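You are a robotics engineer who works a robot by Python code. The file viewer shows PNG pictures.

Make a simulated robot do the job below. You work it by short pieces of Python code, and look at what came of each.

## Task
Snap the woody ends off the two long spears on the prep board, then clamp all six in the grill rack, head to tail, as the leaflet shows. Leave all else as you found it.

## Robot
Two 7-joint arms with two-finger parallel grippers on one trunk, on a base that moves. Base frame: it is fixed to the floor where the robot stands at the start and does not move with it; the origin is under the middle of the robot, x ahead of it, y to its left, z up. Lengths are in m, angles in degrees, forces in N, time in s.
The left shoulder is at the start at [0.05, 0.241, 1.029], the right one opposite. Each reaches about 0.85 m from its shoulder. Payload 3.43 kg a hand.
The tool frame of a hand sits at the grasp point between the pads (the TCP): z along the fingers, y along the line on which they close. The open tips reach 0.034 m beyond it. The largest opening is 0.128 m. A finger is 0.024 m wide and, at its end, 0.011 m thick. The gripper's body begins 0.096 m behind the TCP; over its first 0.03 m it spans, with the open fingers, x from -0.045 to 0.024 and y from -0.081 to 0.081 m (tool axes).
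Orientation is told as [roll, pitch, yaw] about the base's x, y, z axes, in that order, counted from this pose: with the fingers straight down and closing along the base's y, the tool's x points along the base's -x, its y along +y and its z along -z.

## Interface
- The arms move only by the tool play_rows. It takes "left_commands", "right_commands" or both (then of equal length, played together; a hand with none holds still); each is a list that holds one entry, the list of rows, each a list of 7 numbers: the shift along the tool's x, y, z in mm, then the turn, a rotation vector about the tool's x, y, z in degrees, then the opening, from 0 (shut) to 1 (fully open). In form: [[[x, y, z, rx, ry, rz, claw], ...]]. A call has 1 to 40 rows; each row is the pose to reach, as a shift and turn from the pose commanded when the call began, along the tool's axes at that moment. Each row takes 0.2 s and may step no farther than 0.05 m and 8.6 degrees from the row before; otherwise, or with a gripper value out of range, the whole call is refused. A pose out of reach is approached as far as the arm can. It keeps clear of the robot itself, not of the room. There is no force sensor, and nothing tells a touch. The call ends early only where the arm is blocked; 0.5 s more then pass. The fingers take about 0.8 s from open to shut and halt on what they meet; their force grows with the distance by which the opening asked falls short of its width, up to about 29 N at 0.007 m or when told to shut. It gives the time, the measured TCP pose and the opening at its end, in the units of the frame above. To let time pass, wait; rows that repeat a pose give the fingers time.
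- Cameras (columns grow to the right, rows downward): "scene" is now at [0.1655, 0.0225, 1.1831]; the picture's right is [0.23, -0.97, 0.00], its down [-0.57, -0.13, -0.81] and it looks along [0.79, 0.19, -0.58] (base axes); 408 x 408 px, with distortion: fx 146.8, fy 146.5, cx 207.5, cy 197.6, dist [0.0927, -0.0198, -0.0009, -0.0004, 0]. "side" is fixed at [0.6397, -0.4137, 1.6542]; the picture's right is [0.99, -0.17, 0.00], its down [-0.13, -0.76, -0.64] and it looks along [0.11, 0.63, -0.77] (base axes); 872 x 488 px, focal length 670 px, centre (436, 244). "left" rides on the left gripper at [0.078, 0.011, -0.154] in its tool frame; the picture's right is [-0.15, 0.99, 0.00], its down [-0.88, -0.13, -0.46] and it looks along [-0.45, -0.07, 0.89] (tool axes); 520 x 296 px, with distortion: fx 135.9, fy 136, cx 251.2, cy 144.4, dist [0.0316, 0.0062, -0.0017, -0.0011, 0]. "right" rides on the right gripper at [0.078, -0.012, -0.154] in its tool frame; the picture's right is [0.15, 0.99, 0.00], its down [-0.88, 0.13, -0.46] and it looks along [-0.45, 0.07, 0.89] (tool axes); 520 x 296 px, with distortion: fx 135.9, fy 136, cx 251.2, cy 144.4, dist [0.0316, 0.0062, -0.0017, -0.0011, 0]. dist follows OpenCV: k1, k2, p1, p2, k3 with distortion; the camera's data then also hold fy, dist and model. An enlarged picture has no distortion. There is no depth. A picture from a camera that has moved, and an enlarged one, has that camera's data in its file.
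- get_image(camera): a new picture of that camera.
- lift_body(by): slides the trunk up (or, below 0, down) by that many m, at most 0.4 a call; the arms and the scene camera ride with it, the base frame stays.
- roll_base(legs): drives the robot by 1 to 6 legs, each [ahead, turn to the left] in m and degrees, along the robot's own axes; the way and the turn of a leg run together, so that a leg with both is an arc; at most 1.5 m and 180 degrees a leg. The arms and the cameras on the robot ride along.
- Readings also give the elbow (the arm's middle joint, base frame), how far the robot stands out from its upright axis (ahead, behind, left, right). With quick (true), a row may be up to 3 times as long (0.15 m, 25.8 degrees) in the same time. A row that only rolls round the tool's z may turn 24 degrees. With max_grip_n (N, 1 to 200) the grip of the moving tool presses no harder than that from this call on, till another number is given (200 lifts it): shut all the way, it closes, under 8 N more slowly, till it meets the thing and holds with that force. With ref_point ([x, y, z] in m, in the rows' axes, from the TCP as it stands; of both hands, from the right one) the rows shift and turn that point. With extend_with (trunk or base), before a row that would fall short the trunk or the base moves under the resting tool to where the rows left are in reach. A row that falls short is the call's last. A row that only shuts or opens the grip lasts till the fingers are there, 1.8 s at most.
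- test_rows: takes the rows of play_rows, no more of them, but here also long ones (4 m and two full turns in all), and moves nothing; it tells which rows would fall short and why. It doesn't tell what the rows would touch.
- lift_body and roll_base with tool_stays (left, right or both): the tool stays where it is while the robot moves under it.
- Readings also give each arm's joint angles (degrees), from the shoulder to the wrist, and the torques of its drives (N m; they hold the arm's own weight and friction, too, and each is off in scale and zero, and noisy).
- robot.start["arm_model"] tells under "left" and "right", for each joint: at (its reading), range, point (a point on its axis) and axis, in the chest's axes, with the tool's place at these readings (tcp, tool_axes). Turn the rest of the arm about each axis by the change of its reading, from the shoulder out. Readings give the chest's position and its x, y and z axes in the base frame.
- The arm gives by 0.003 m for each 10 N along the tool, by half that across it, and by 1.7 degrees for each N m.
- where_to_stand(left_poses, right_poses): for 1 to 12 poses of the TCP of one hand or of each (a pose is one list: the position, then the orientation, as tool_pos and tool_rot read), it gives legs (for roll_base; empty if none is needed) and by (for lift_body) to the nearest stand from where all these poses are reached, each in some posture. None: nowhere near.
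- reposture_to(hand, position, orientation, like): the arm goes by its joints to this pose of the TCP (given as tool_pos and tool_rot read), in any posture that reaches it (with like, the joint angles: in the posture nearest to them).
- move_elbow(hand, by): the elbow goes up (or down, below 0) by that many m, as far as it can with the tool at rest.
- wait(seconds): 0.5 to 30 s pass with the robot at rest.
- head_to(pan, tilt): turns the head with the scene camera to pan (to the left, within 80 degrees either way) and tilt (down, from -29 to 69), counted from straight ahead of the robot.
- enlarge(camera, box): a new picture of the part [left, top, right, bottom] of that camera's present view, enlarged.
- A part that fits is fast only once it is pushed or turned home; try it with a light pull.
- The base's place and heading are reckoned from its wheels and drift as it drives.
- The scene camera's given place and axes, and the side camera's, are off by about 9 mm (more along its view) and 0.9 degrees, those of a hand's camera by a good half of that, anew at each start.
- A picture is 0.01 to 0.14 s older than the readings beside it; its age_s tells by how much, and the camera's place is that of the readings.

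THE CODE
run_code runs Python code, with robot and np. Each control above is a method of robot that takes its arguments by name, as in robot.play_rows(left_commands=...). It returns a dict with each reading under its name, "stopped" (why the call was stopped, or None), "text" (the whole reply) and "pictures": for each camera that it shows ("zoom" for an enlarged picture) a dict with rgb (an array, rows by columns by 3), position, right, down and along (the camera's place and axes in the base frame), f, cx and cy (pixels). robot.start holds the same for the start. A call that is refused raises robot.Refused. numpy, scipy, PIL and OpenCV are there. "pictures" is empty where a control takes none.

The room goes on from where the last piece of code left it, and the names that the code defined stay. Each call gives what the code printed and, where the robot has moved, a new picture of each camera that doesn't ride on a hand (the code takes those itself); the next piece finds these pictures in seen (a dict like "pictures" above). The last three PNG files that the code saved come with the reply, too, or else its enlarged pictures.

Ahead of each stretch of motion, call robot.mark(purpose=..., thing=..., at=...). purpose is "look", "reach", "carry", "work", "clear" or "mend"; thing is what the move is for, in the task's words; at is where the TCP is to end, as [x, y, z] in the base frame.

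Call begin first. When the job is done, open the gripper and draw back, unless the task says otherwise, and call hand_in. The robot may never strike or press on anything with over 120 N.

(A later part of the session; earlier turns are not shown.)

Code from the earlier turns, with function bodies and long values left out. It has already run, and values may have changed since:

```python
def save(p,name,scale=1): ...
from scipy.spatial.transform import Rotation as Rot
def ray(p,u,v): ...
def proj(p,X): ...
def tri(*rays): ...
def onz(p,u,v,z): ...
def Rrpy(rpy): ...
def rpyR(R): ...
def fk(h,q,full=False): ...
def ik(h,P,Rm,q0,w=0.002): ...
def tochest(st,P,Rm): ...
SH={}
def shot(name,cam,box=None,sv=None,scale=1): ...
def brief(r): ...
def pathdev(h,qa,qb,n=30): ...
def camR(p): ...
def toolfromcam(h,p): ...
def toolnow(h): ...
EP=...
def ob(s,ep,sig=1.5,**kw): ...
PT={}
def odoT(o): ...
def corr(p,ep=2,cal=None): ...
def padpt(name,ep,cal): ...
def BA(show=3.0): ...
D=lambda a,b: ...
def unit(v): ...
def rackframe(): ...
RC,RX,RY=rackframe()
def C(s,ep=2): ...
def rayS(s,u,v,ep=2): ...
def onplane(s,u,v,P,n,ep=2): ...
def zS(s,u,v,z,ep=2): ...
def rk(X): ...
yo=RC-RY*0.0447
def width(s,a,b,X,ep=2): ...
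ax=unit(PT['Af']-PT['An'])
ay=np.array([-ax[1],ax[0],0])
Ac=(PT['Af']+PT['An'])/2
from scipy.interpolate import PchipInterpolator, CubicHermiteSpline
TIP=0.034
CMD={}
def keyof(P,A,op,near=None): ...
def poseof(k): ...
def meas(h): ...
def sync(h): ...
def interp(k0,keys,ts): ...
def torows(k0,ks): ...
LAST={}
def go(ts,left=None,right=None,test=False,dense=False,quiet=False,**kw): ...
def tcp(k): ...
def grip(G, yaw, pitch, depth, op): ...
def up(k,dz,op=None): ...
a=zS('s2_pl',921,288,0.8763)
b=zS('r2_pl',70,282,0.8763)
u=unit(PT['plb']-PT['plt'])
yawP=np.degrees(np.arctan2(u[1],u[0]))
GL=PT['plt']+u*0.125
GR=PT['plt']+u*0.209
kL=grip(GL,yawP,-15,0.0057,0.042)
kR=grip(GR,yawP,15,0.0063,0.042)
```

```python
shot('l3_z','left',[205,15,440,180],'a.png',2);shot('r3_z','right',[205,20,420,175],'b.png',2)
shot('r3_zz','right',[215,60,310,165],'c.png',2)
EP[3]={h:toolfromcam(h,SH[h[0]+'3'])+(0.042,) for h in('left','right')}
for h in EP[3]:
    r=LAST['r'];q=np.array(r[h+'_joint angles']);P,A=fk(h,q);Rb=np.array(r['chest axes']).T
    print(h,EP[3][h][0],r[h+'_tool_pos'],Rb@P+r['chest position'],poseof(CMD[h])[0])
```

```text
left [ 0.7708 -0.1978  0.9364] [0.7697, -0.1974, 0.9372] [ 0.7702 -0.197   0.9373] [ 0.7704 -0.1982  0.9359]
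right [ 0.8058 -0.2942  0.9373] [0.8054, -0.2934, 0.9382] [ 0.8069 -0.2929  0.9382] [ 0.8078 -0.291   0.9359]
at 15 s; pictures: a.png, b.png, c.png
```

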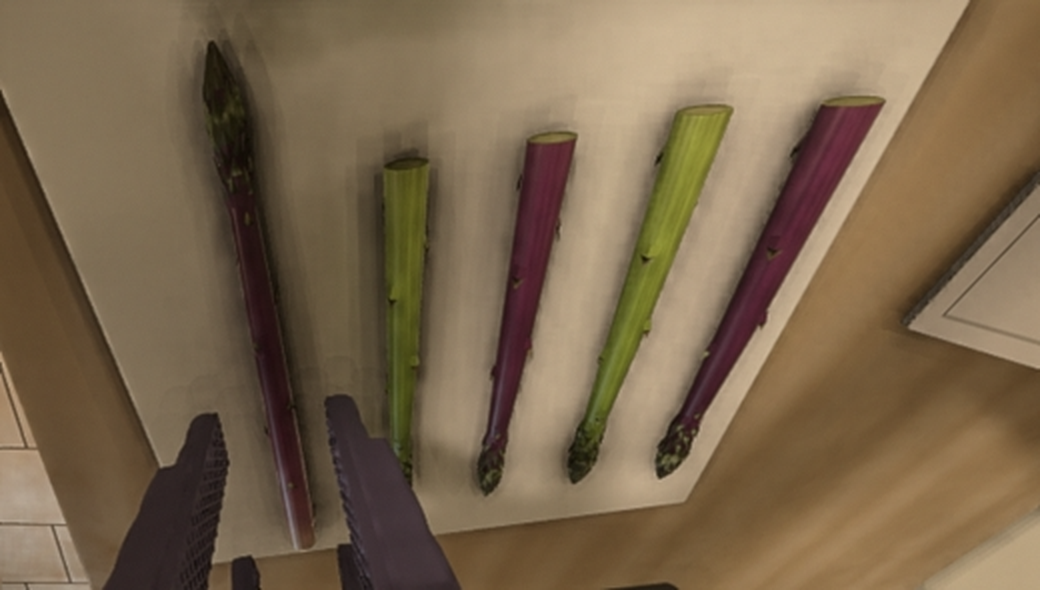

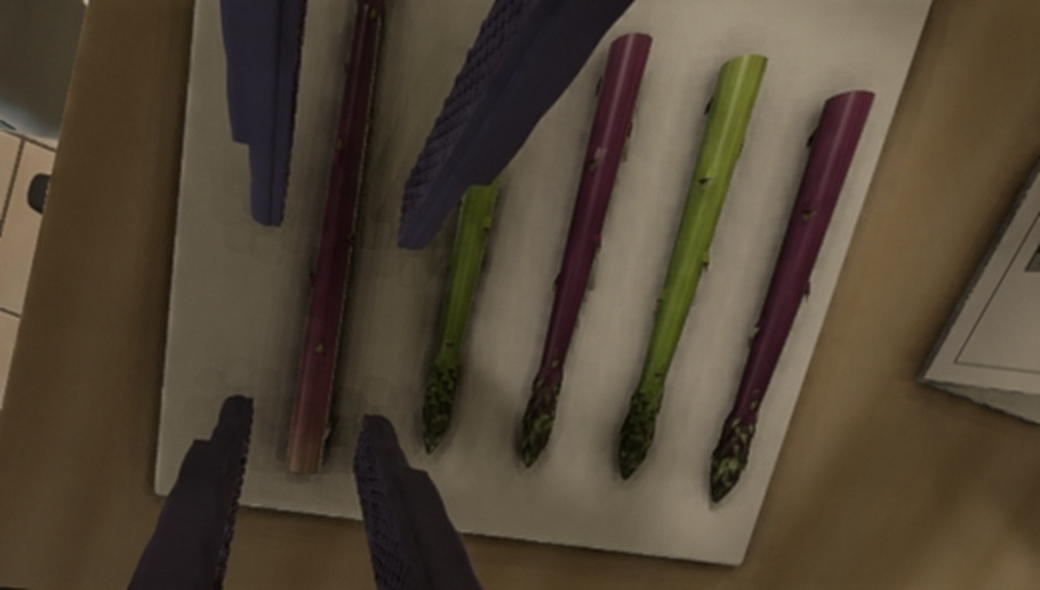

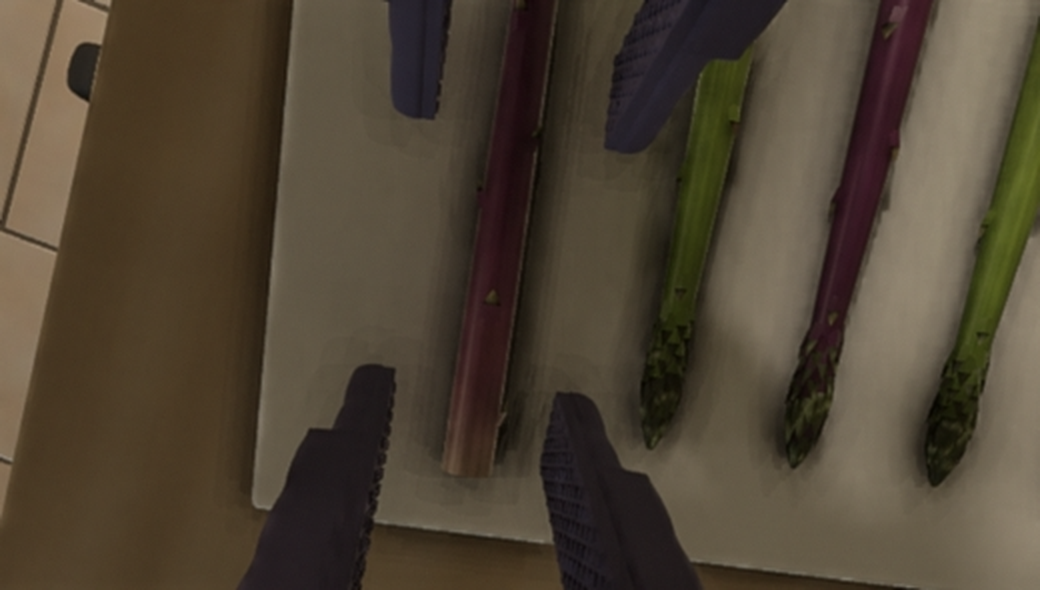

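```python
ob('l3_z',3,2.5,plt=(212,41),g1b=(406,163),p1b=(552,137),g2b=(704,110),p2b=(853,101),p1t=(487,496),g2t=(574,484),p2t=(661,479),bFR=(687,502))
ob('l3_z',3,1.5,Tlpm=(217,413),Tlpp=(325,398));ob('l3_z',3,4,plb=(304,543))
ob('r3_z',3,2.5,g1t=(429,453),p1t=(528,467),g2t=(626,479),p2t=(716,503),bFR=(741,565),bNR=(155,493),p1b=(631,39),g2b=(745,61),p2b=(849,97))
ob('r3_zz',3,2,Trpm=(395,368),Trpp=(556,393));ob('r3_zz',3,4,Tlmm=(434,119),Tlmp=(605,149),plb=(467,472))
ob('s3_pl',3,3,Tlpp=(444,386),Tlmp=(523,343),Tlpm=(558,521),plt=(86,684),g1b=(105,437))
SD=BA()
for n in PT: print(n,PT[n],SD[n]*1000)
```

```text
rms 0.5865606781528326
scene [-16.9522  -0.5941  -8.56  ] [ 0.2444  0.3929 -0.0194]
side [ 0.8338  0.3347 -3.0494] [0.0525 0.0513 0.237 ]
left [ 2.3544 -2.6695 -4.4414] [ 0.1111 -0.0257  0.0958]
right [ -1.7721  -1.0345 -11.5358] [-0.2354 -0.4535 -0.2063]
odo [0.     0.0028 0.0015] pad [-0.0004  0.0009 -0.0014]
Af [0.9716 0.3747 0.8649] [0.6891 0.7138 0.9591]
An [0.7847 0.3345 0.865 ] [0.4266 0.5733 0.9439]
Bl [0.9207 0.286  0.8649] [0.5618 0.5704 0.9496]
Br [0.9605 0.0988 0.865 ] [0.6323 0.4588 0.9514]
FL [0.8198 0.221  0.9024] [0.4248 0.4248 0.7968]
FR [0.8329 0.1425 0.9024] [0.4143 0.3764 0.7992]
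NL [0.6314 0.1909 0.9025] [0.3385 0.4306 0.7899]
NR [0.6444 0.1125 0.9025] [0.3548 0.4036 0.7988]
bFL [0.9222 0.0392 0.8676] [1.0169 0.7794 1.156 ]
bFR [ 1.0357 -0.2367  0.8676] [1.6264 0.8321 1.1504]
bNL [ 0.6469 -0.0736  0.8676] [0.5335 0.5689 1.1524]
bNR [ 0.7595 -0.3499  0.8676] [0.721  0.9258 1.1545]
g1b [ 0.796  -0.1062  0.8769] [0.7347 0.4551 1.3204]
g1t [ 0.8606 -0.2682  0.8749] [1.0221 0.8191 1.3771]
g2b [ 0.8844 -0.0702  0.8767] [0.8142 0.4578 1.0672]
g2t [ 0.9503 -0.2319  0.8745] [1.3456 0.7632 1.404 ]
glb [0.9268 0.0092 0.8743] [2.9449 1.3058 4.9141]
glt [ 0.7124 -0.0779  0.8749] [0.6483 0.5302 1.2399]
p1b [ 0.8398 -0.0883  0.8774] [0.6766 0.4267 1.0382]
p1t [ 0.906  -0.2505  0.8744] [1.1554 0.7863 1.3588]
p2b [ 0.9309 -0.0572  0.8763] [1.0366 0.5544 1.24  ]
p2t [ 0.9969 -0.2189  0.8741] [1.6    0.7833 1.4772]
plb [ 0.8131 -0.3049  0.8793] [0.9818 1.4587 2.6385]
plt [ 0.7276 -0.0904  0.8739] [0.5162 0.3863 1.1815]
at 15 s; pictures: none, as the robot has not moved
```

```python
def meas(h,r=None):
    P,A=toolnow(h);r=r or LAST.get('r')
    k=keyof(P,A,CMD[h][6],CMD[h][5])
    if r is not None:
        k2=keyof(np.array(r[h+'_tool_pos']),Rrpy(r[h+'_tool_rot']),CMD[h][6],CMD[h][5])
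        if np.linalg.norm(k2[:3]-k[:3])<0.005:
            k[:3]=(k[:3]+k2[:3])/2;k[3:6]=0.7*k[3:6]+0.3*k2[3:6]
    return k
sync('left');sync('right')
u=PT['plb']-PT['plt'];u[2]=0;u=unit(u);yawP=np.degrees(np.arctan2(u[1],u[0]));print(yawP)
GL=PT['plt']+u*0.125;GR=PT['plt']+u*0.209;GL[2]=0.8758;GR[2]=0.8765
kL=grip(GL,yawP,-15,0.0058,0.042);kR=grip(GR,yawP,15,0.0065,0.042)
robot.mark(purpose='reach',thing='long purple spear',at=tcp(kL))
go([5,6],left=[kL,up(kL,0,0)],right=[kR,up(kR,0,0)])
shot('r4_zz','right',[215,60,310,165],'a.png',2);shot('l4_zz','left',[205,60,300,175],'b.png',2)
shot('s4_pl','scene',[225,170,310,240],'c.png',2.4)
```

```text
-68.25822976450854
left 6 rows, max step 0.009 m 0.0 deg, min z 0.8731
right 6 rows, max step 0.009 m 0.1 deg, min z 0.8731
stopped None t 17.0
left [0.7719, -0.1992, 0.906] [0.0, -15.1, -68.0] 0.0117 [101.1, -16.9, -99.0, 80.1, 97.5, -65.9, 20.1]
right [0.8086, -0.2908, 0.9057] [0.0, 15.0, -67.9] 0.0139 [111.1, 77.9, -112.5, 115.0, -72.8, 81.0, -69.1]
robot x, y, heading [0.3942, -0.0249, 8.5]
chest position [0.3971, -0.0275, 1.1285]
head pan, tilt [-12.0, 55.0]
  left measured-commanded (mm,deg) [ 0.41 -0.85  0.56  0.06 -0.05  0.33]
  right measured-commanded (mm,deg) [-0.06  2.51 -1.8  -0.13 -0.09  0.36]
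at 17 s; pictures: scene, side, a.png, b.png, c.png
```

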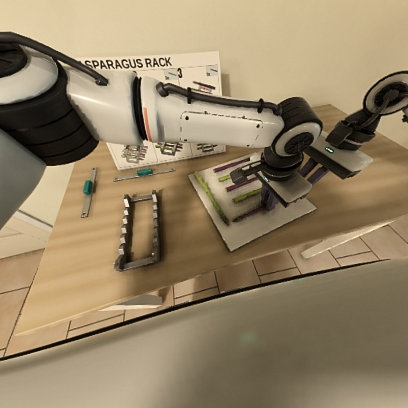

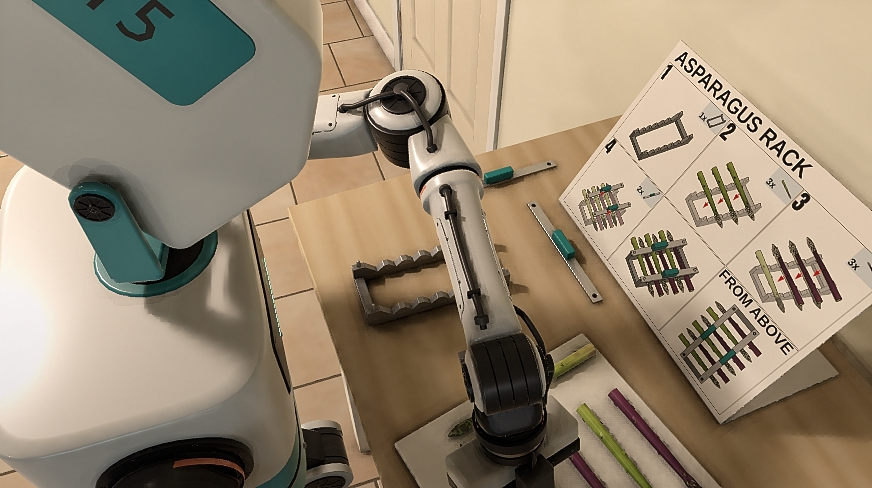

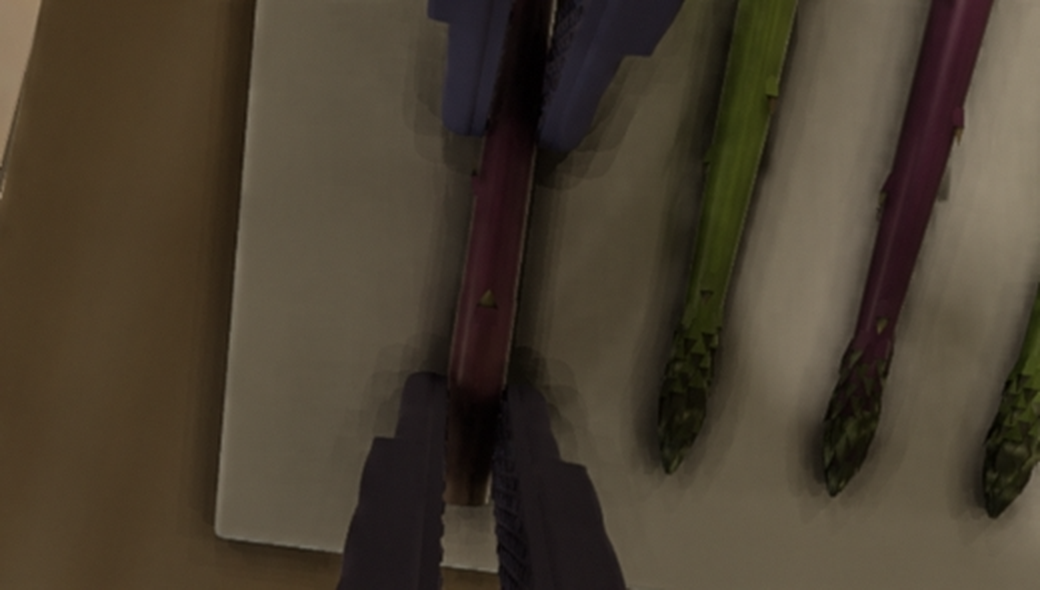

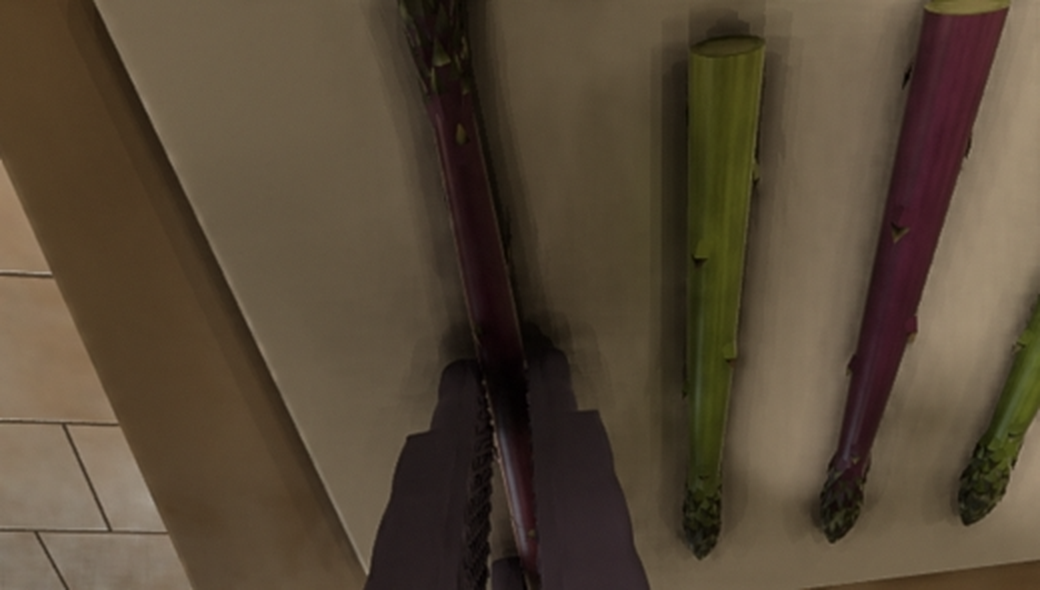

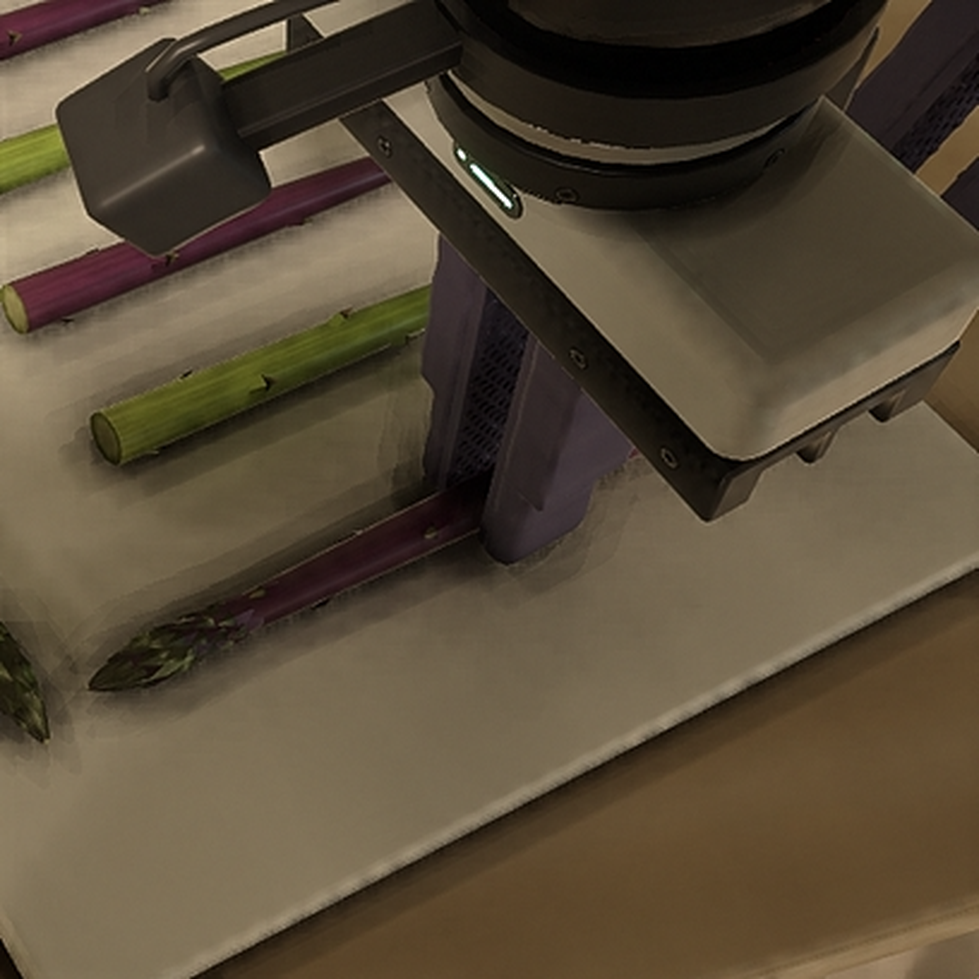

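```python
CMD['right'][:3]+=[0.0012,0.0025,-0.0019];CMD['left'][:3]+=[0.0002,-0.0006,-0.0003]
def about(k,piv,deg,shift=(0,0,0)):
    k=np.array(k,float);Rz=Rot.from_euler('z',deg,degrees=True).as_matrix();k[:3]=piv+Rz@(k[:3]-piv)+shift;k[5]+=deg;return k
n_in=np.array([u[1],-u[0],0]);print(n_in)
B=PT['plt']+u*0.174+n_in*0.007
k0L,k0R=CMD['left'].copy(),CMD['right'].copy()
sh=np.array([0,0.012,0.032])
Ls=[about(k0L,B,a,sh) for a in(0,6,12,18)];Rs=[about(k0R,B,-a,sh) for a in(0,6,12,18)]
go([4,7,10,13],left=Ls,right=Rs,test=True)
robot.mark(purpose='work',thing='woody end of the long purple spear',at=tcp(Rs[-1]))
go([4,7,10,13],left=Ls,right=Rs)
print(LAST['r']['left_joint torques'],LAST['r']['right_joint torques'])
shot('r5_zz','right',[195,50,330,175],'a.png',2);shot('l5','left',[170,20,330,180],'b.png',2)
shot('s5_pl','scene',[225,170,325,250],'c.png',2.4)
```

```text
[-0.9289 -0.3704  0.    ]
left 13 rows, max step 0.012 m 2.4 deg, min z 0.8794
right 13 rows, max step 0.012 m 2.4 deg, min z 0.8778
every row is in reach
left 13 rows, max step 0.012 m 2.4 deg, min z 0.8794
right 13 rows, max step 0.012 m 2.4 deg, min z 0.8778
stopped None t 20.1
left [0.7532, -0.1936, 0.9365] [-0.2, -14.9, -50.0] 0.0117 [106.9, -17.1, -96.5, 85.0, 97.0, -69.2, 43.9]
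right [0.7972, -0.2843, 0.9394] [0.0, 15.3, -86.3] 0.0138 [119.5, 81.9, -113.9, 121.5, -72.8, 82.1, -47.1]
robot x, y, heading [0.3942, -0.0249, 8.5]
chest position [0.3963, -0.0275, 1.1273]
head pan, tilt [-12.0, 55.0]
  left measured-commanded (mm,deg) [-0.63  1.05 -0.91 -0.11  0.04  0.24]
  right measured-commanded (mm,deg) [ 0.64 -1.15  0.53  0.02  0.12  0.07]
[10.37, 3.27, 6.56, -1.91, -0.2, 0.27, -0.06] [6.6, -4.97, 5.48, -0.97, 0.31, -0.37, 0.02]
at 20 s; pictures: scene, side, a.png, b.png, c.png
```

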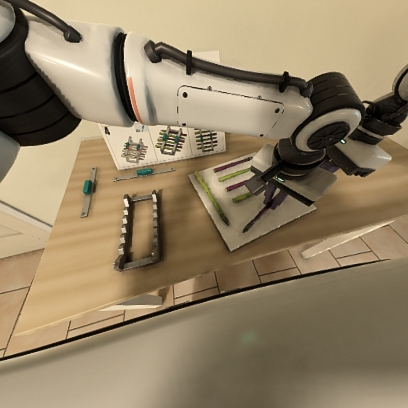

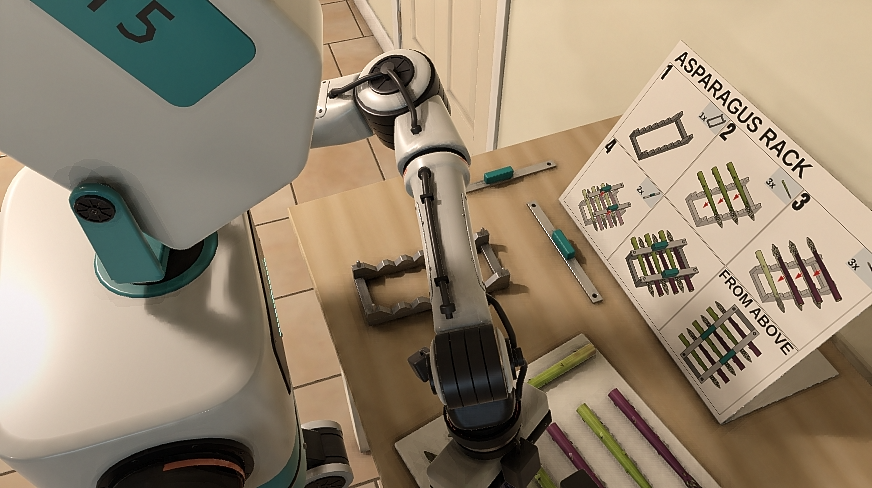

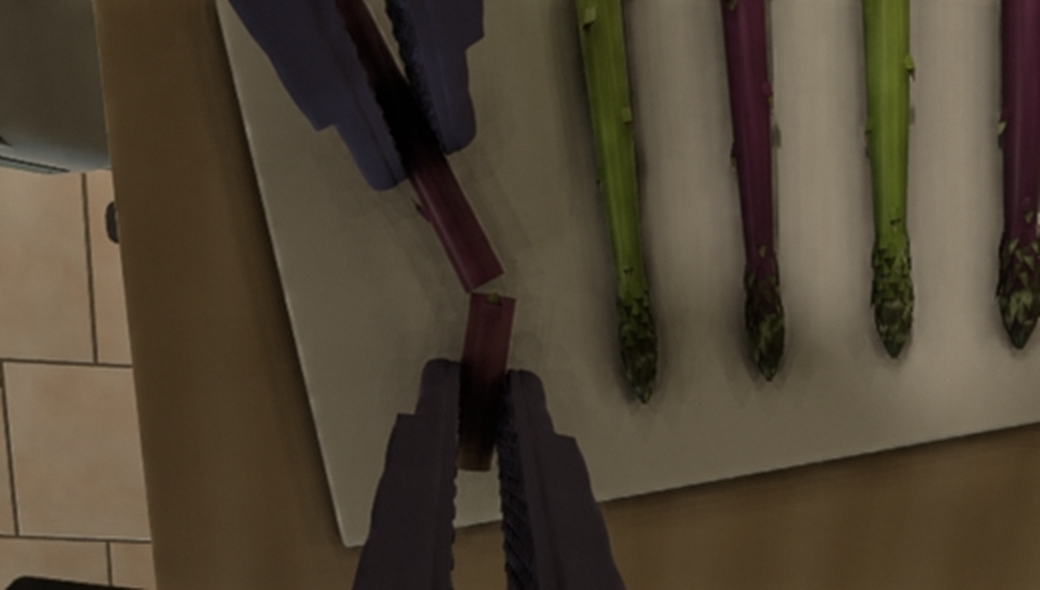

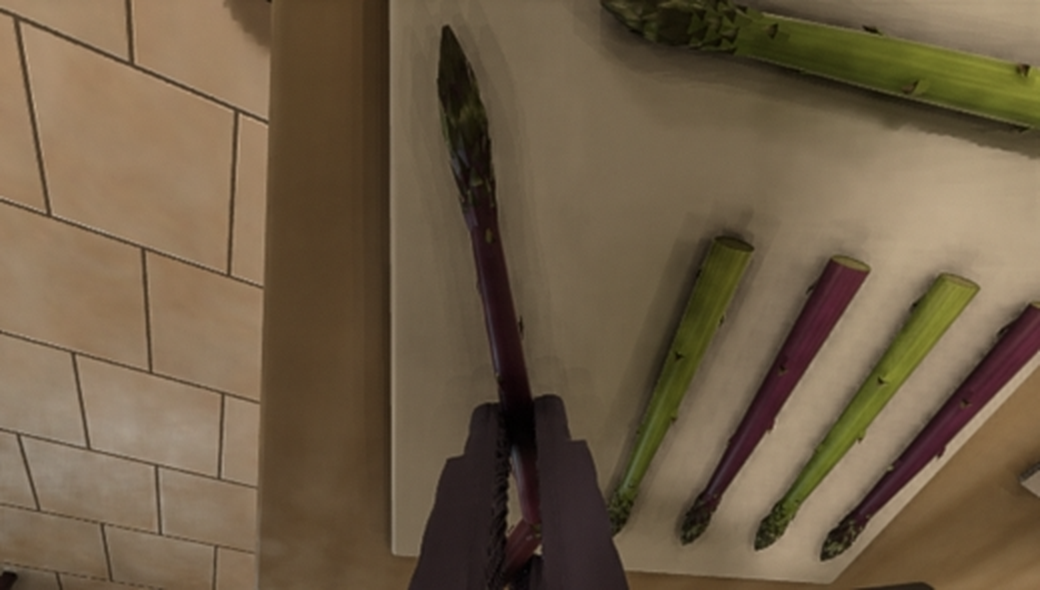

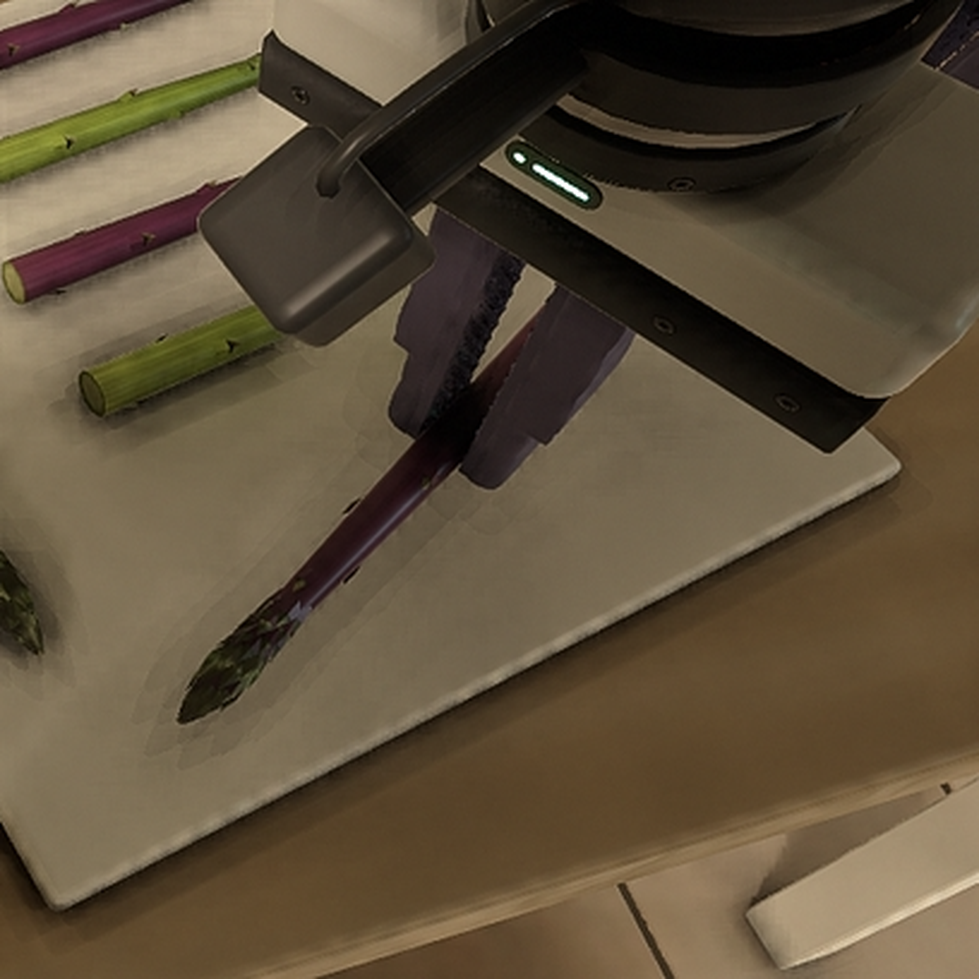

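```python
t,e=tri(rayS('l5',446,26),rayS('s5_pl',180,722));print('tip',t,e)
kk=meas('left');print(kk, 'expected',about(np.r_[PT['plt'],0,0,0,0],B,18,sh)[:3])
zs=kk[2]+0.0027
e1=zS('r5_zz',489,282,zs);e2=zS('r5_zz',493,296,zs);e3=zS('r5_zz',474,469,zs);print(e1,e2,e3,np.linalg.norm(e1-t),np.linalg.norm(e3-e2))
BAx=unit(PT['bFR']-PT['bNR']);BBx=unit(PT['bNL']-PT['bNR'])
def bd(a,b,z=0.8765): X=PT['bNR']+BAx*a+BBx*b;X[2]=z;return X
def tobd(X): return np.array([(X-PT['bNR'])@BAx,(X-PT['bNR'])@BBx])
for n in PT:
    if n[0] in 'gp':print(n,tobd(PT[n]))
```

```text
tip [ 0.6793 -0.1043  0.9042] [0.0002568143527973603, 0.00025681435279735373]
[  0.7593  -0.2004   0.9038  -0.136  -14.9436 -50.0103   0.    ] expected [ 0.6797 -0.1044  0.9059]
[ 0.7927 -0.2386  0.9065] [ 0.7949 -0.2425  0.9065] [ 0.8009 -0.2987  0.9065] 0.17575468692292803 0.0565415350183504
g1b [0.1261 0.2119]
g1t [0.1245 0.0375]
g2b [0.2216 0.2118]
g2t [0.2212 0.0373]
glb [0.2909 0.2693]
glt [0.0595 0.2697]
p1b [0.1735 0.2119]
p1t [0.1732 0.0367]
p2b [0.2695 0.2063]
p2t [0.2693 0.0317]
plb [0.0666 0.0214]
plt [0.0688 0.2523]
at 20 s; pictures: none, as the robot has not moved
```

```python
eL=k0L.copy();eL[2]+=0.0005
eR=CMD['right'].copy();eR[:2]=bd(0.037,0.046)[:2];eR[2]=k0R[2]+0.0012;print(eL,eR,CMD)
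mL=(CMD['left']+eL)/2;mL[2]=eL[2]+0.022;mL[:2]+=[-0.002,0.005]
mR=CMD['right']*0.3+eR*0.7;mR[2]=eR[2]+0.022
robot.mark(purpose='carry',thing='trimmed purple spear and its woody end',at=tcp(eL))
go([4,9],left=[mL,eL],right=[mR,eR])
robot.mark(purpose='clear',thing='trimmed purple spear and its woody end',at=tcp(up(eL,0.04)))
go([1],left=[up(eL,0,0.034)],right=[up(eR,0,0.034)])
shot('r6_zz','right',[195,50,330,175],'a.png',2)
v=PT['glb']-PT['glt'];v[2]=0;v=unit(v);yawG=np.degrees(np.arctan2(v[1],v[0]));print(yawG,np.linalg.norm(PT['glb']-PT['glt']))
GR=PT['glt']+v*0.100;GL=PT['glt']+v*0.208;GR[2]=0.8757;GL[2]=0.8765
gR=grip(GR,yawG-180,15,0.0057,0.04);gL=grip(GL,yawG-180,-10,0.0065,0.04);print(gR,gL)
aL=up(CMD['left'],0.035,0.04);aR=up(CMD['right'],0.035,0.04)
mid=(aL[:3]+aR[:3]+gL[:3]+gR[:3])/4;mid[2]=0.925
hd=np.radians(67);dv=np.array([np.cos(hd),np.sin(hd),0])
mL=(aL+gL)/2;mR=(aR+gR)/2;mL[:3]=mid+dv*0.068;mR[:3]=mid-dv*0.068
KL=[aL,mL,up(gL,0.03)];KR=[aR,mR,up(gR,0.03)]
go([3,12,21],left=KL,right=KR,test=True)
```

```text
[  0.7743  -0.2078   0.8733   0.     -15.     -68.2582   0.    ] [  0.7764  -0.2933   0.8724   0.      15.     -86.2582   0.    ] {'left': array([  0.7604,  -0.2015,   0.9048,   0.    , -15.    , -50.2582,   0.    ]), 'right': array([  0.7966,  -0.2742,   0.9032,   0.    ,  15.    , -86.2582,   0.    ])}
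left 9 rows, max step 0.007 m 2.7 deg, min z 0.8733
right 9 rows, max step 0.007 m 0.0 deg, min z 0.8724
stopped None t 22.1
left [0.7692, -0.1988, 0.9069] [-0.1, -14.8, -67.8] 0.0117 [100.0, -16.7, -97.6, 80.1, 96.3, -67.5, 20.4]
right [0.7784, -0.3035, 0.9072] [0.0, 15.1, -86.2] 0.0138 [116.2, 88.4, -115.2, 124.6, -77.2, 80.7, -50.3]
robot x, y, heading [0.3942, -0.0249, 8.5]
chest position [0.396, -0.0273, 1.1274]
head pan, tilt [-12.0, 55.0]
  left measured-commanded (mm,deg) [-1.05 -0.45  0.08 -0.07  0.09  0.47]
  right measured-commanded (mm,deg) [ 0.93 -2.34  0.66  0.02  0.27  0.1 ]
left 1 rows, max step 0.000 m 0.0 deg, min z 0.8733
right 1 rows, max step 0.000 m 0.0 deg, min z 0.8724
stopped None t 22.9
left [0.7702, -0.1985, 0.9054] [-0.1, -14.7, -68.3] 0.0337 [99.8, -16.7, -97.6, 79.9, 96.3, -67.5, 19.7]
right [0.7784, -0.3035, 0.9072] [0.0, 15.1, -86.2] 0.034 [116.2, 88.4, -115.1, 124.6, -77.2, 80.7, -50.3]
robot x, y, heading [0.3942, -0.0249, 8.5]
chest position [0.3962, -0.0274, 1.1273]
head pan, tilt [-12.0, 55.0]
  left measured-commanded (mm,deg) [-1.09  0.77  0.23 -0.1   0.2   0.16]
  right measured-commanded (mm,deg) [ 1.16 -1.88  1.27  0.01  0.22  0.08]
22.098149181226436 0.23144760752114865
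[   0.8057   -0.04      0.8731    0.       15.     -157.9019    0.04  ] [   0.9044    0.0001    0.8721    0.      -10.     -157.9019    0.04  ]
left 21 rows, max step 0.023 m 6.6 deg, min z 0.8834
right 21 rows, max step 0.025 m 5.3 deg, min z 0.8825
every row is in reach
at 23 s; pictures: scene, side, a.png
```

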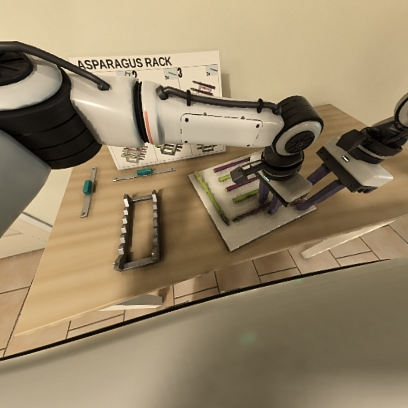

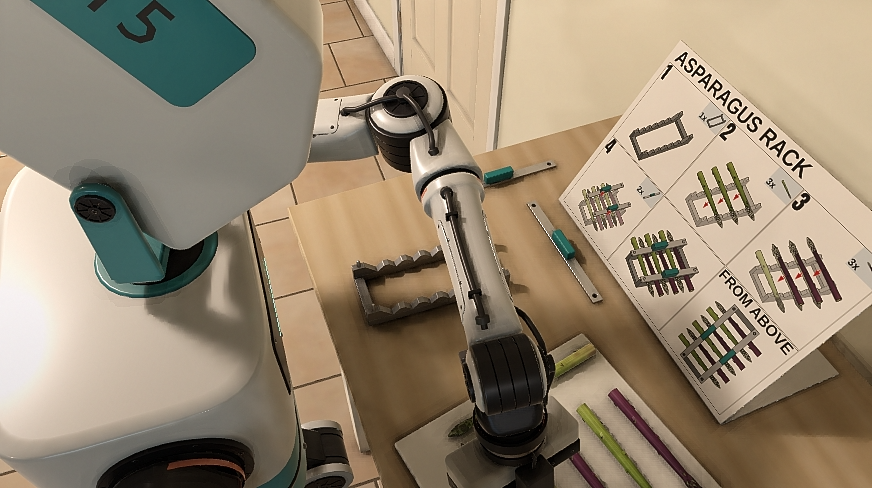

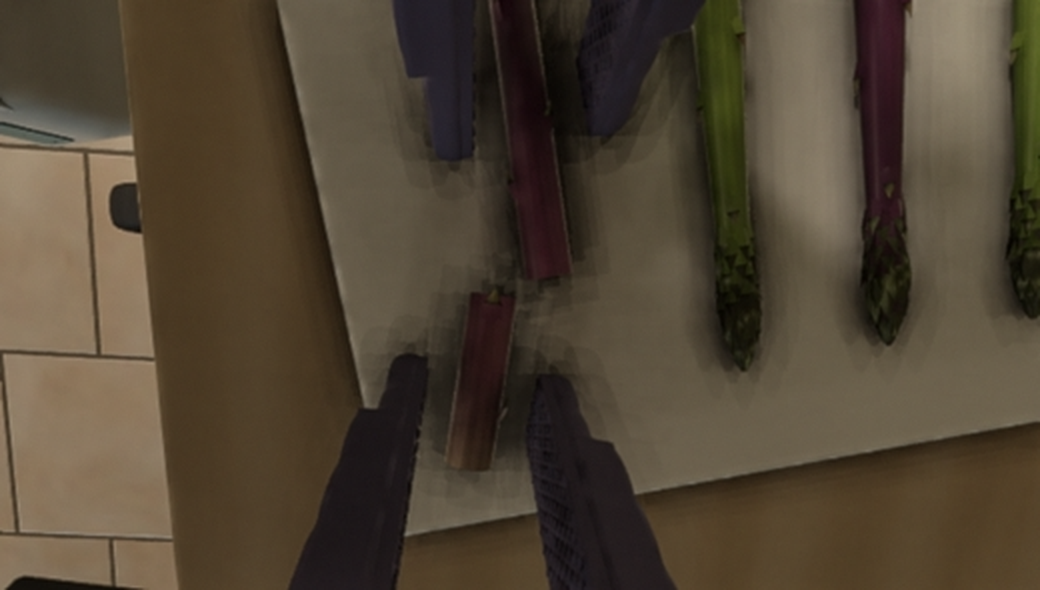

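```python
robot.mark(purpose='reach',thing='long green spear',at=tcp(gR))
go([3,11,19],left=KL,right=KR)
shot('l7','left',[150,10,360,180],'a.png',2);shot('r7','right',[150,10,360,180],'b.png',2)
shot('s7','scene',[180,145,320,255],'c.png',2.4)
```

```text
left 19 rows, max step 0.026 m 7.5 deg, min z 0.8833
right 19 rows, max step 0.028 m 5.9 deg, min z 0.8824
stopped None t 27.1
left [0.9083, 0.0044, 0.9342] [-0.1, -10.2, -157.8] 0.0399 [94.0, -5.0, -89.4, 48.3, 102.3, -96.8, -112.1]
right [0.7981, -0.0445, 0.9355] [-0.3, 14.9, -158.1] 0.04 [116.0, 29.8, -109.5, 123.5, -89.1, 69.4, 78.8]
robot x, y, heading [0.3942, -0.0249, 8.4]
chest position [0.3976, -0.0279, 1.1288]
head pan, tilt [-12.0, 55.0]
  left measured-commanded (mm,deg) [-2.55 -1.11 -1.37  0.01 -0.26  0.2 ]
  right measured-commanded (mm,deg) [-0.16 -1.69 -1.56 -0.28 -0.02 -0.11]
at 27 s; pictures: scene, side, a.png, b.png, c.png
```

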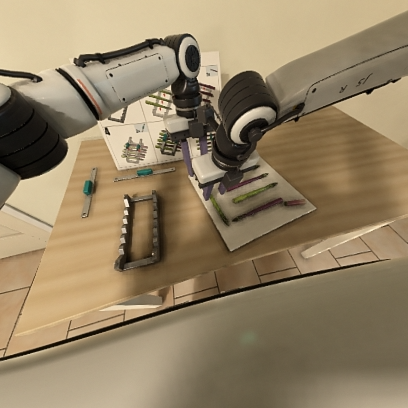

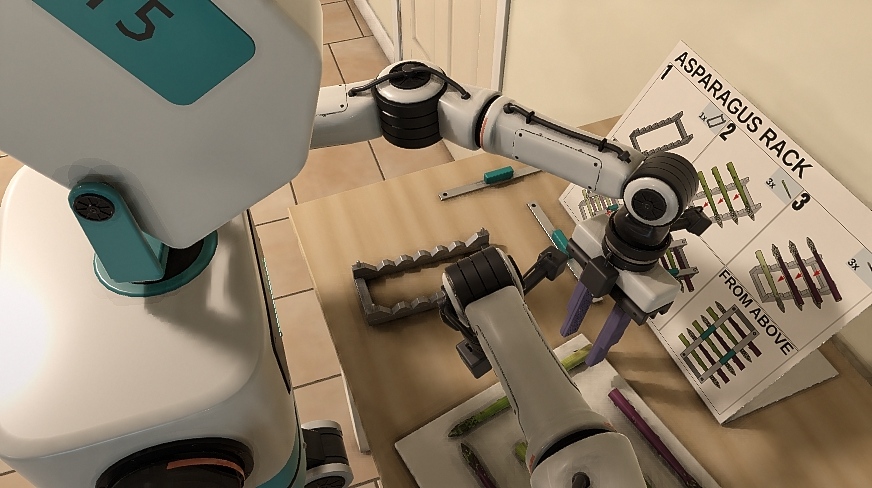

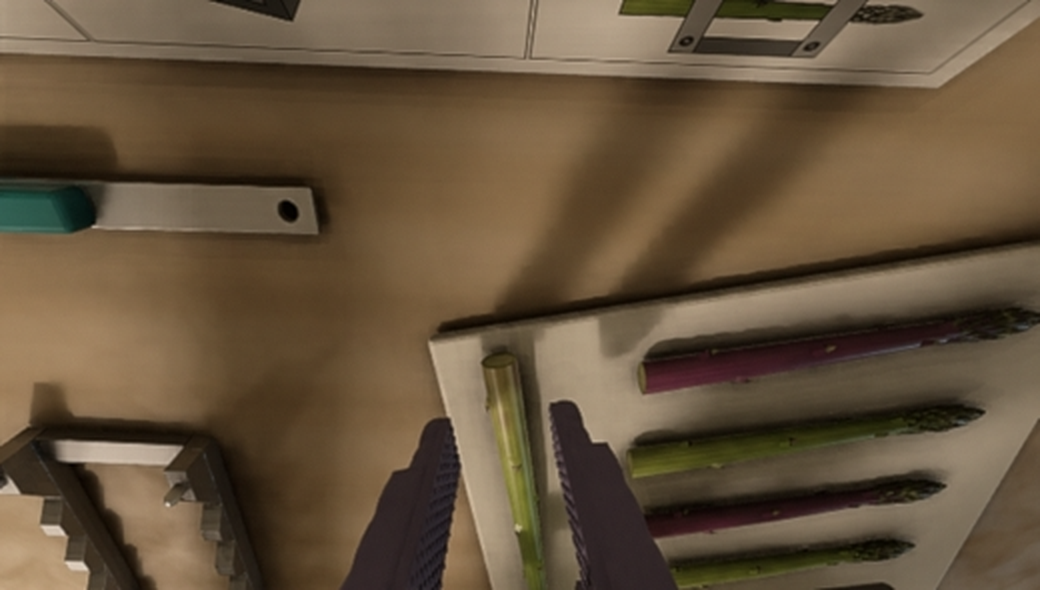

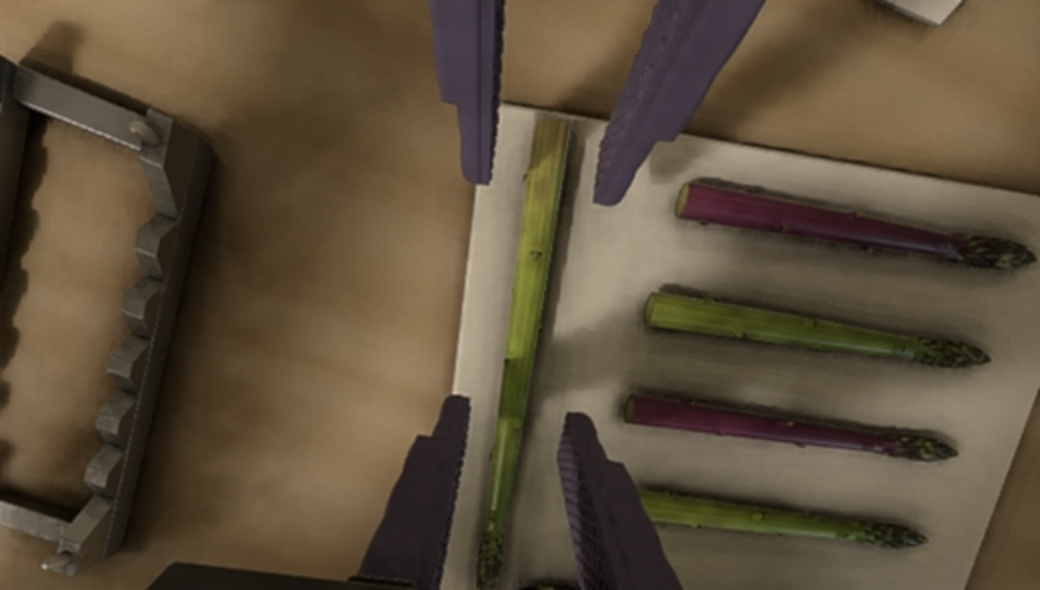

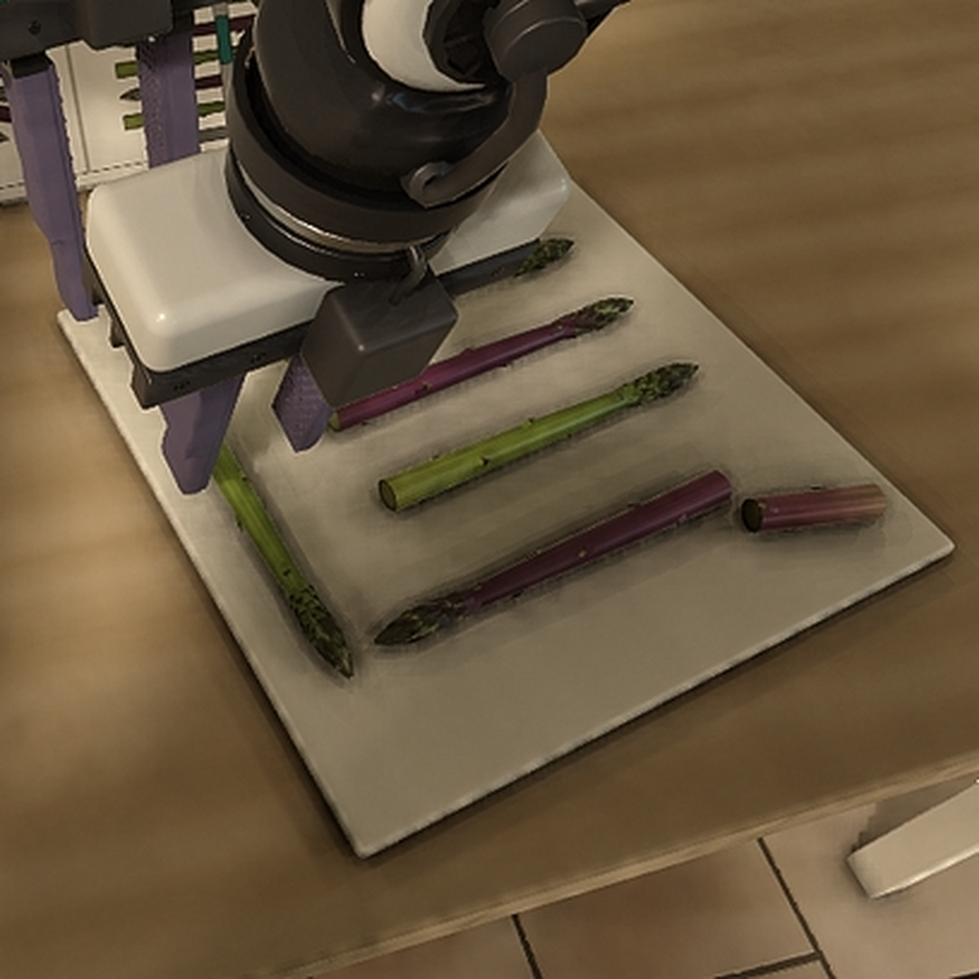

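```python
def epoch(e):
    EP[e]={}
    for h in('left','right'):
        k=meas(h);EP[e][h]=poseof(k)+(LAST['r'][h+'_opening'],)
epoch(7)
ob('l7',7,2.5,Br=(288,211),bFL=(430,341),glb=(498,360),p2b=(642,379),g2b=(629,463),g2t=(986,413),p1t=(947,486),g1t=(915,546),FR=(168,504))
ob('r7',7,2.5,p2b=(682,201),g2b=(650,310),p1b=(629,409),p2t=(1037,258),g2t=(991,358),p1t=(958,453),g1t=(928,541),FR=(133,126),NR=(45,566),glb=(553,119))
ob('r7',7,4,Tlmm=(489,184),Tlmp=(595,201))
ob('s7',7,2.5,glt=(349,677),g1b=(387,494),g1t=(699,368),bNL=(361,856),bNR=(954,546))
SD=BA()
for n in('glt','glb','g1b','g1t','NL','NR','FL','FR','Br'): print(n,PT[n],SD[n]*1000)
v=PT['glb']-PT['glt'];v[2]=0;v=unit(v);yawG=np.degrees(np.arctan2(v[1],v[0]));print(yawG,np.linalg.norm(PT['glb']-PT['glt']))
GR=PT['glt']+v*0.100;GL=PT['glt']+v*0.208;GR[2]=0.8764;GL[2]=0.8772
gR=grip(GR,yawG-180,15,0.0057,0.04);gL=grip(GL,yawG-180,-10,0.0065,0.04)
gL[:2]+=[0.0015,0.0005];gR[:2]+=[0,0.0008];print(gR,gL)
```

```text
rms 0.6051208286013543
scene [-16.9005  -0.7135  -8.6641] [ 0.2437  0.3913 -0.0196]
side [ 1.432   0.3291 -2.9511] [ 0.0573 -0.0074  0.25  ]
left [ 2.6274 -2.837  -4.6659] [ 0.0428 -0.1226  0.0934]
right [ -1.784   -0.9056 -11.6936] [-0.228  -0.4412 -0.2   ]
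odo [0.0003 0.0028 0.0012] pad [-0.0004  0.0009 -0.0015]
glt [ 0.7124 -0.0778  0.8752] [0.597  0.4776 1.1944]
glb [0.9256 0.0085 0.8801] [0.7638 0.7279 1.6904]
g1b [ 0.7959 -0.1062  0.8772] [0.7137 0.4318 1.2754]
g1t [ 0.8611 -0.2685  0.8745] [0.6793 0.6675 1.0687]
NL [0.6313 0.1907 0.903 ] [0.3285 0.4085 0.7162]
NR [0.6443 0.1123 0.903 ] [0.3336 0.3817 0.7233]
FL [0.8195 0.2208 0.9029] [0.3877 0.3864 0.7224]
FR [0.8326 0.1423 0.9029] [0.3375 0.3274 0.7173]
Br [0.9601 0.0985 0.8654] [0.447  0.3919 0.8286]
22.02695098492051 0.23009896565121102
[   0.8057   -0.0393    0.8738    0.       15.     -157.973     0.04  ] [   0.906     0.0004    0.8728    0.      -10.     -157.973     0.04  ]
at 27 s; pictures: none, as the robot has not moved
```

```python
robot.mark(purpose='reach',thing='long green spear',at=tcp(gR))
go([5,6],left=[gL,up(gL,0,0)],right=[gR,up(gR,0,0)])
shot('r8','right',[205,40,320,175],'a.png',2);shot('l8','left',[205,70,300,175],'b.png',2)
g0L,g0R=CMD['left'].copy(),CMD['right'].copy()
n_in=np.array([v[1],-v[0],0]);B2=PT['glt']+v*0.174+n_in*0.007
sh=np.array([-0.012,-0.005,0.032])
Ls=[about(g0L,B2,-a*0.5,sh) for a in(0,8,16,24)];Rs=[about(g0R,B2,a,sh) for a in(0,8,16,24)]
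go([4,7,10,13],left=Ls,right=Rs,test=True)
```

```text
left 6 rows, max step 0.008 m 0.0 deg, min z 0.8728
right 6 rows, max step 0.008 m 0.0 deg, min z 0.8738
stopped None t 29.8
left [0.9093, 0.0043, 0.9051] [0.2, -10.2, -157.6] 0.0141 [91.0, -4.8, -90.1, 48.7, 100.3, -94.3, -112.1]
right [0.7977, -0.0442, 0.9085] [-0.6, 14.9, -157.6] 0.0105 [112.8, 29.1, -111.7, 123.8, -93.9, 67.3, 80.5]
robot x, y, heading [0.3942, -0.0249, 8.5]
chest position [0.3975, -0.0279, 1.1288]
head pan, tilt [-12.0, 55.0]
  left measured-commanded (mm,deg) [-1.98 -1.38 -2.08  0.17 -0.16  0.44]
  right measured-commanded (mm,deg) [-1.85 -2.96  1.17 -0.49 -0.16  0.39]
left 13 rows, max step 0.012 m 1.6 deg, min z 0.8794
right 13 rows, max step 0.012 m 3.3 deg, min z 0.8804
every row is in reach
at 30 s; pictures: scene, side, a.png, b.png
```

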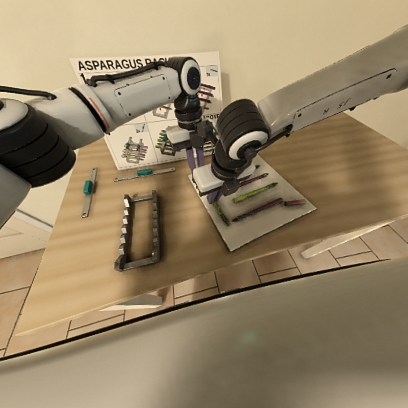

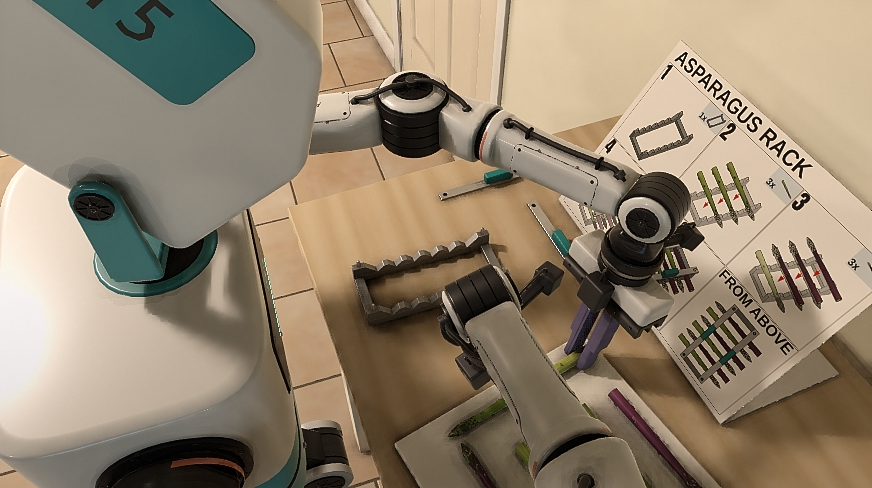

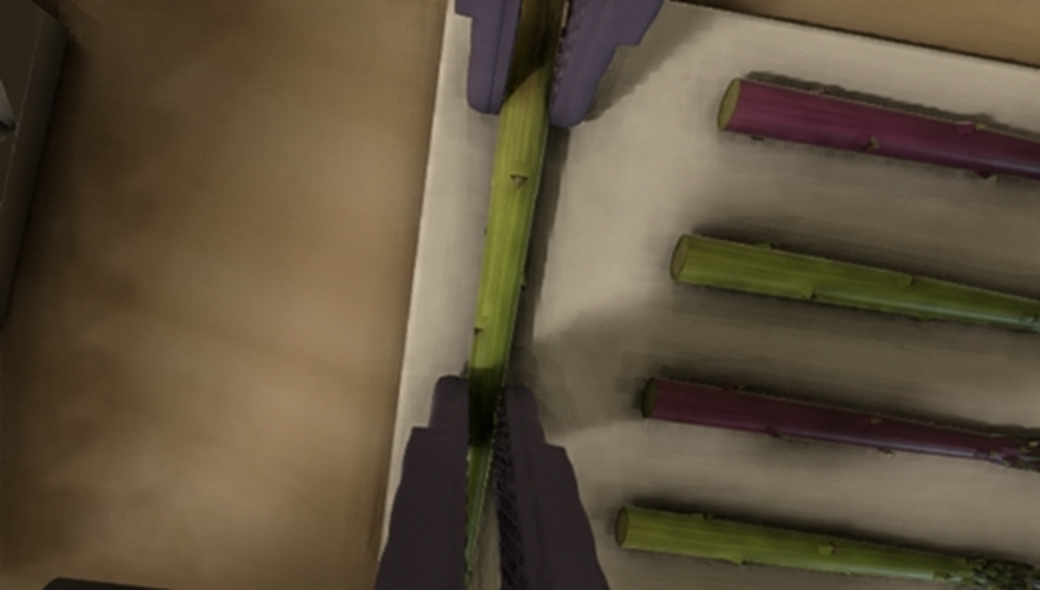

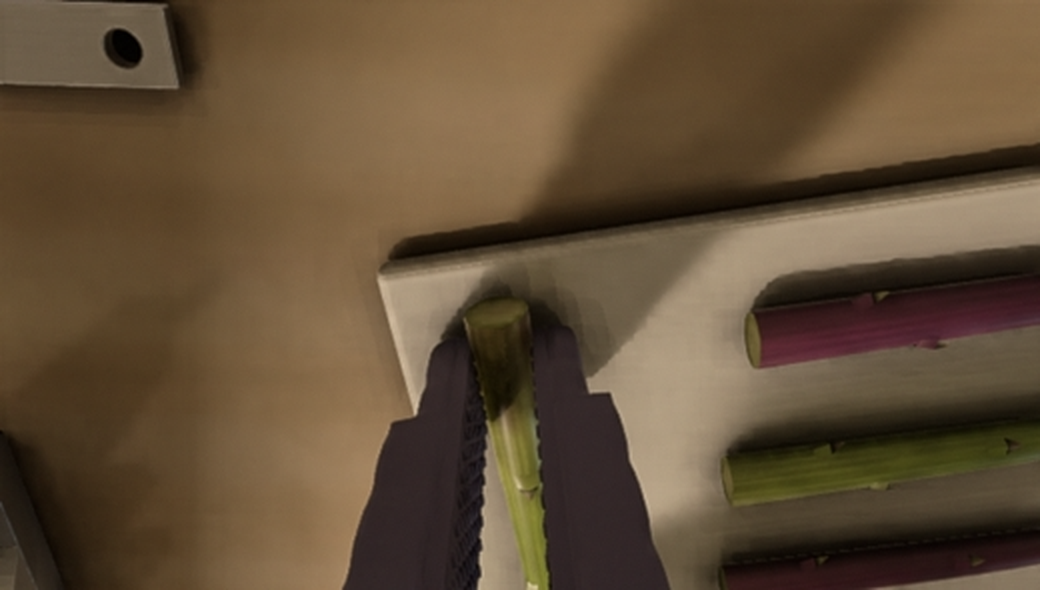

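```python
p=shot('s8','scene',[185,170,250,235],'a.png',2.4)
shot('d8','side',[520,320,665,402],'b.png')
shot('r8z','right',[225,105,285,150],'c.png',2)
print(meas('left'),meas('right'))
```

```text
[   0.9039    0.0005    0.8712    0.1803  -10.1739 -157.5508    0.    ] [   0.8048   -0.0414    0.8753   -0.5198   14.8558 -157.5863    0.    ]
at 30 s; pictures: a.png, b.png, c.png
```

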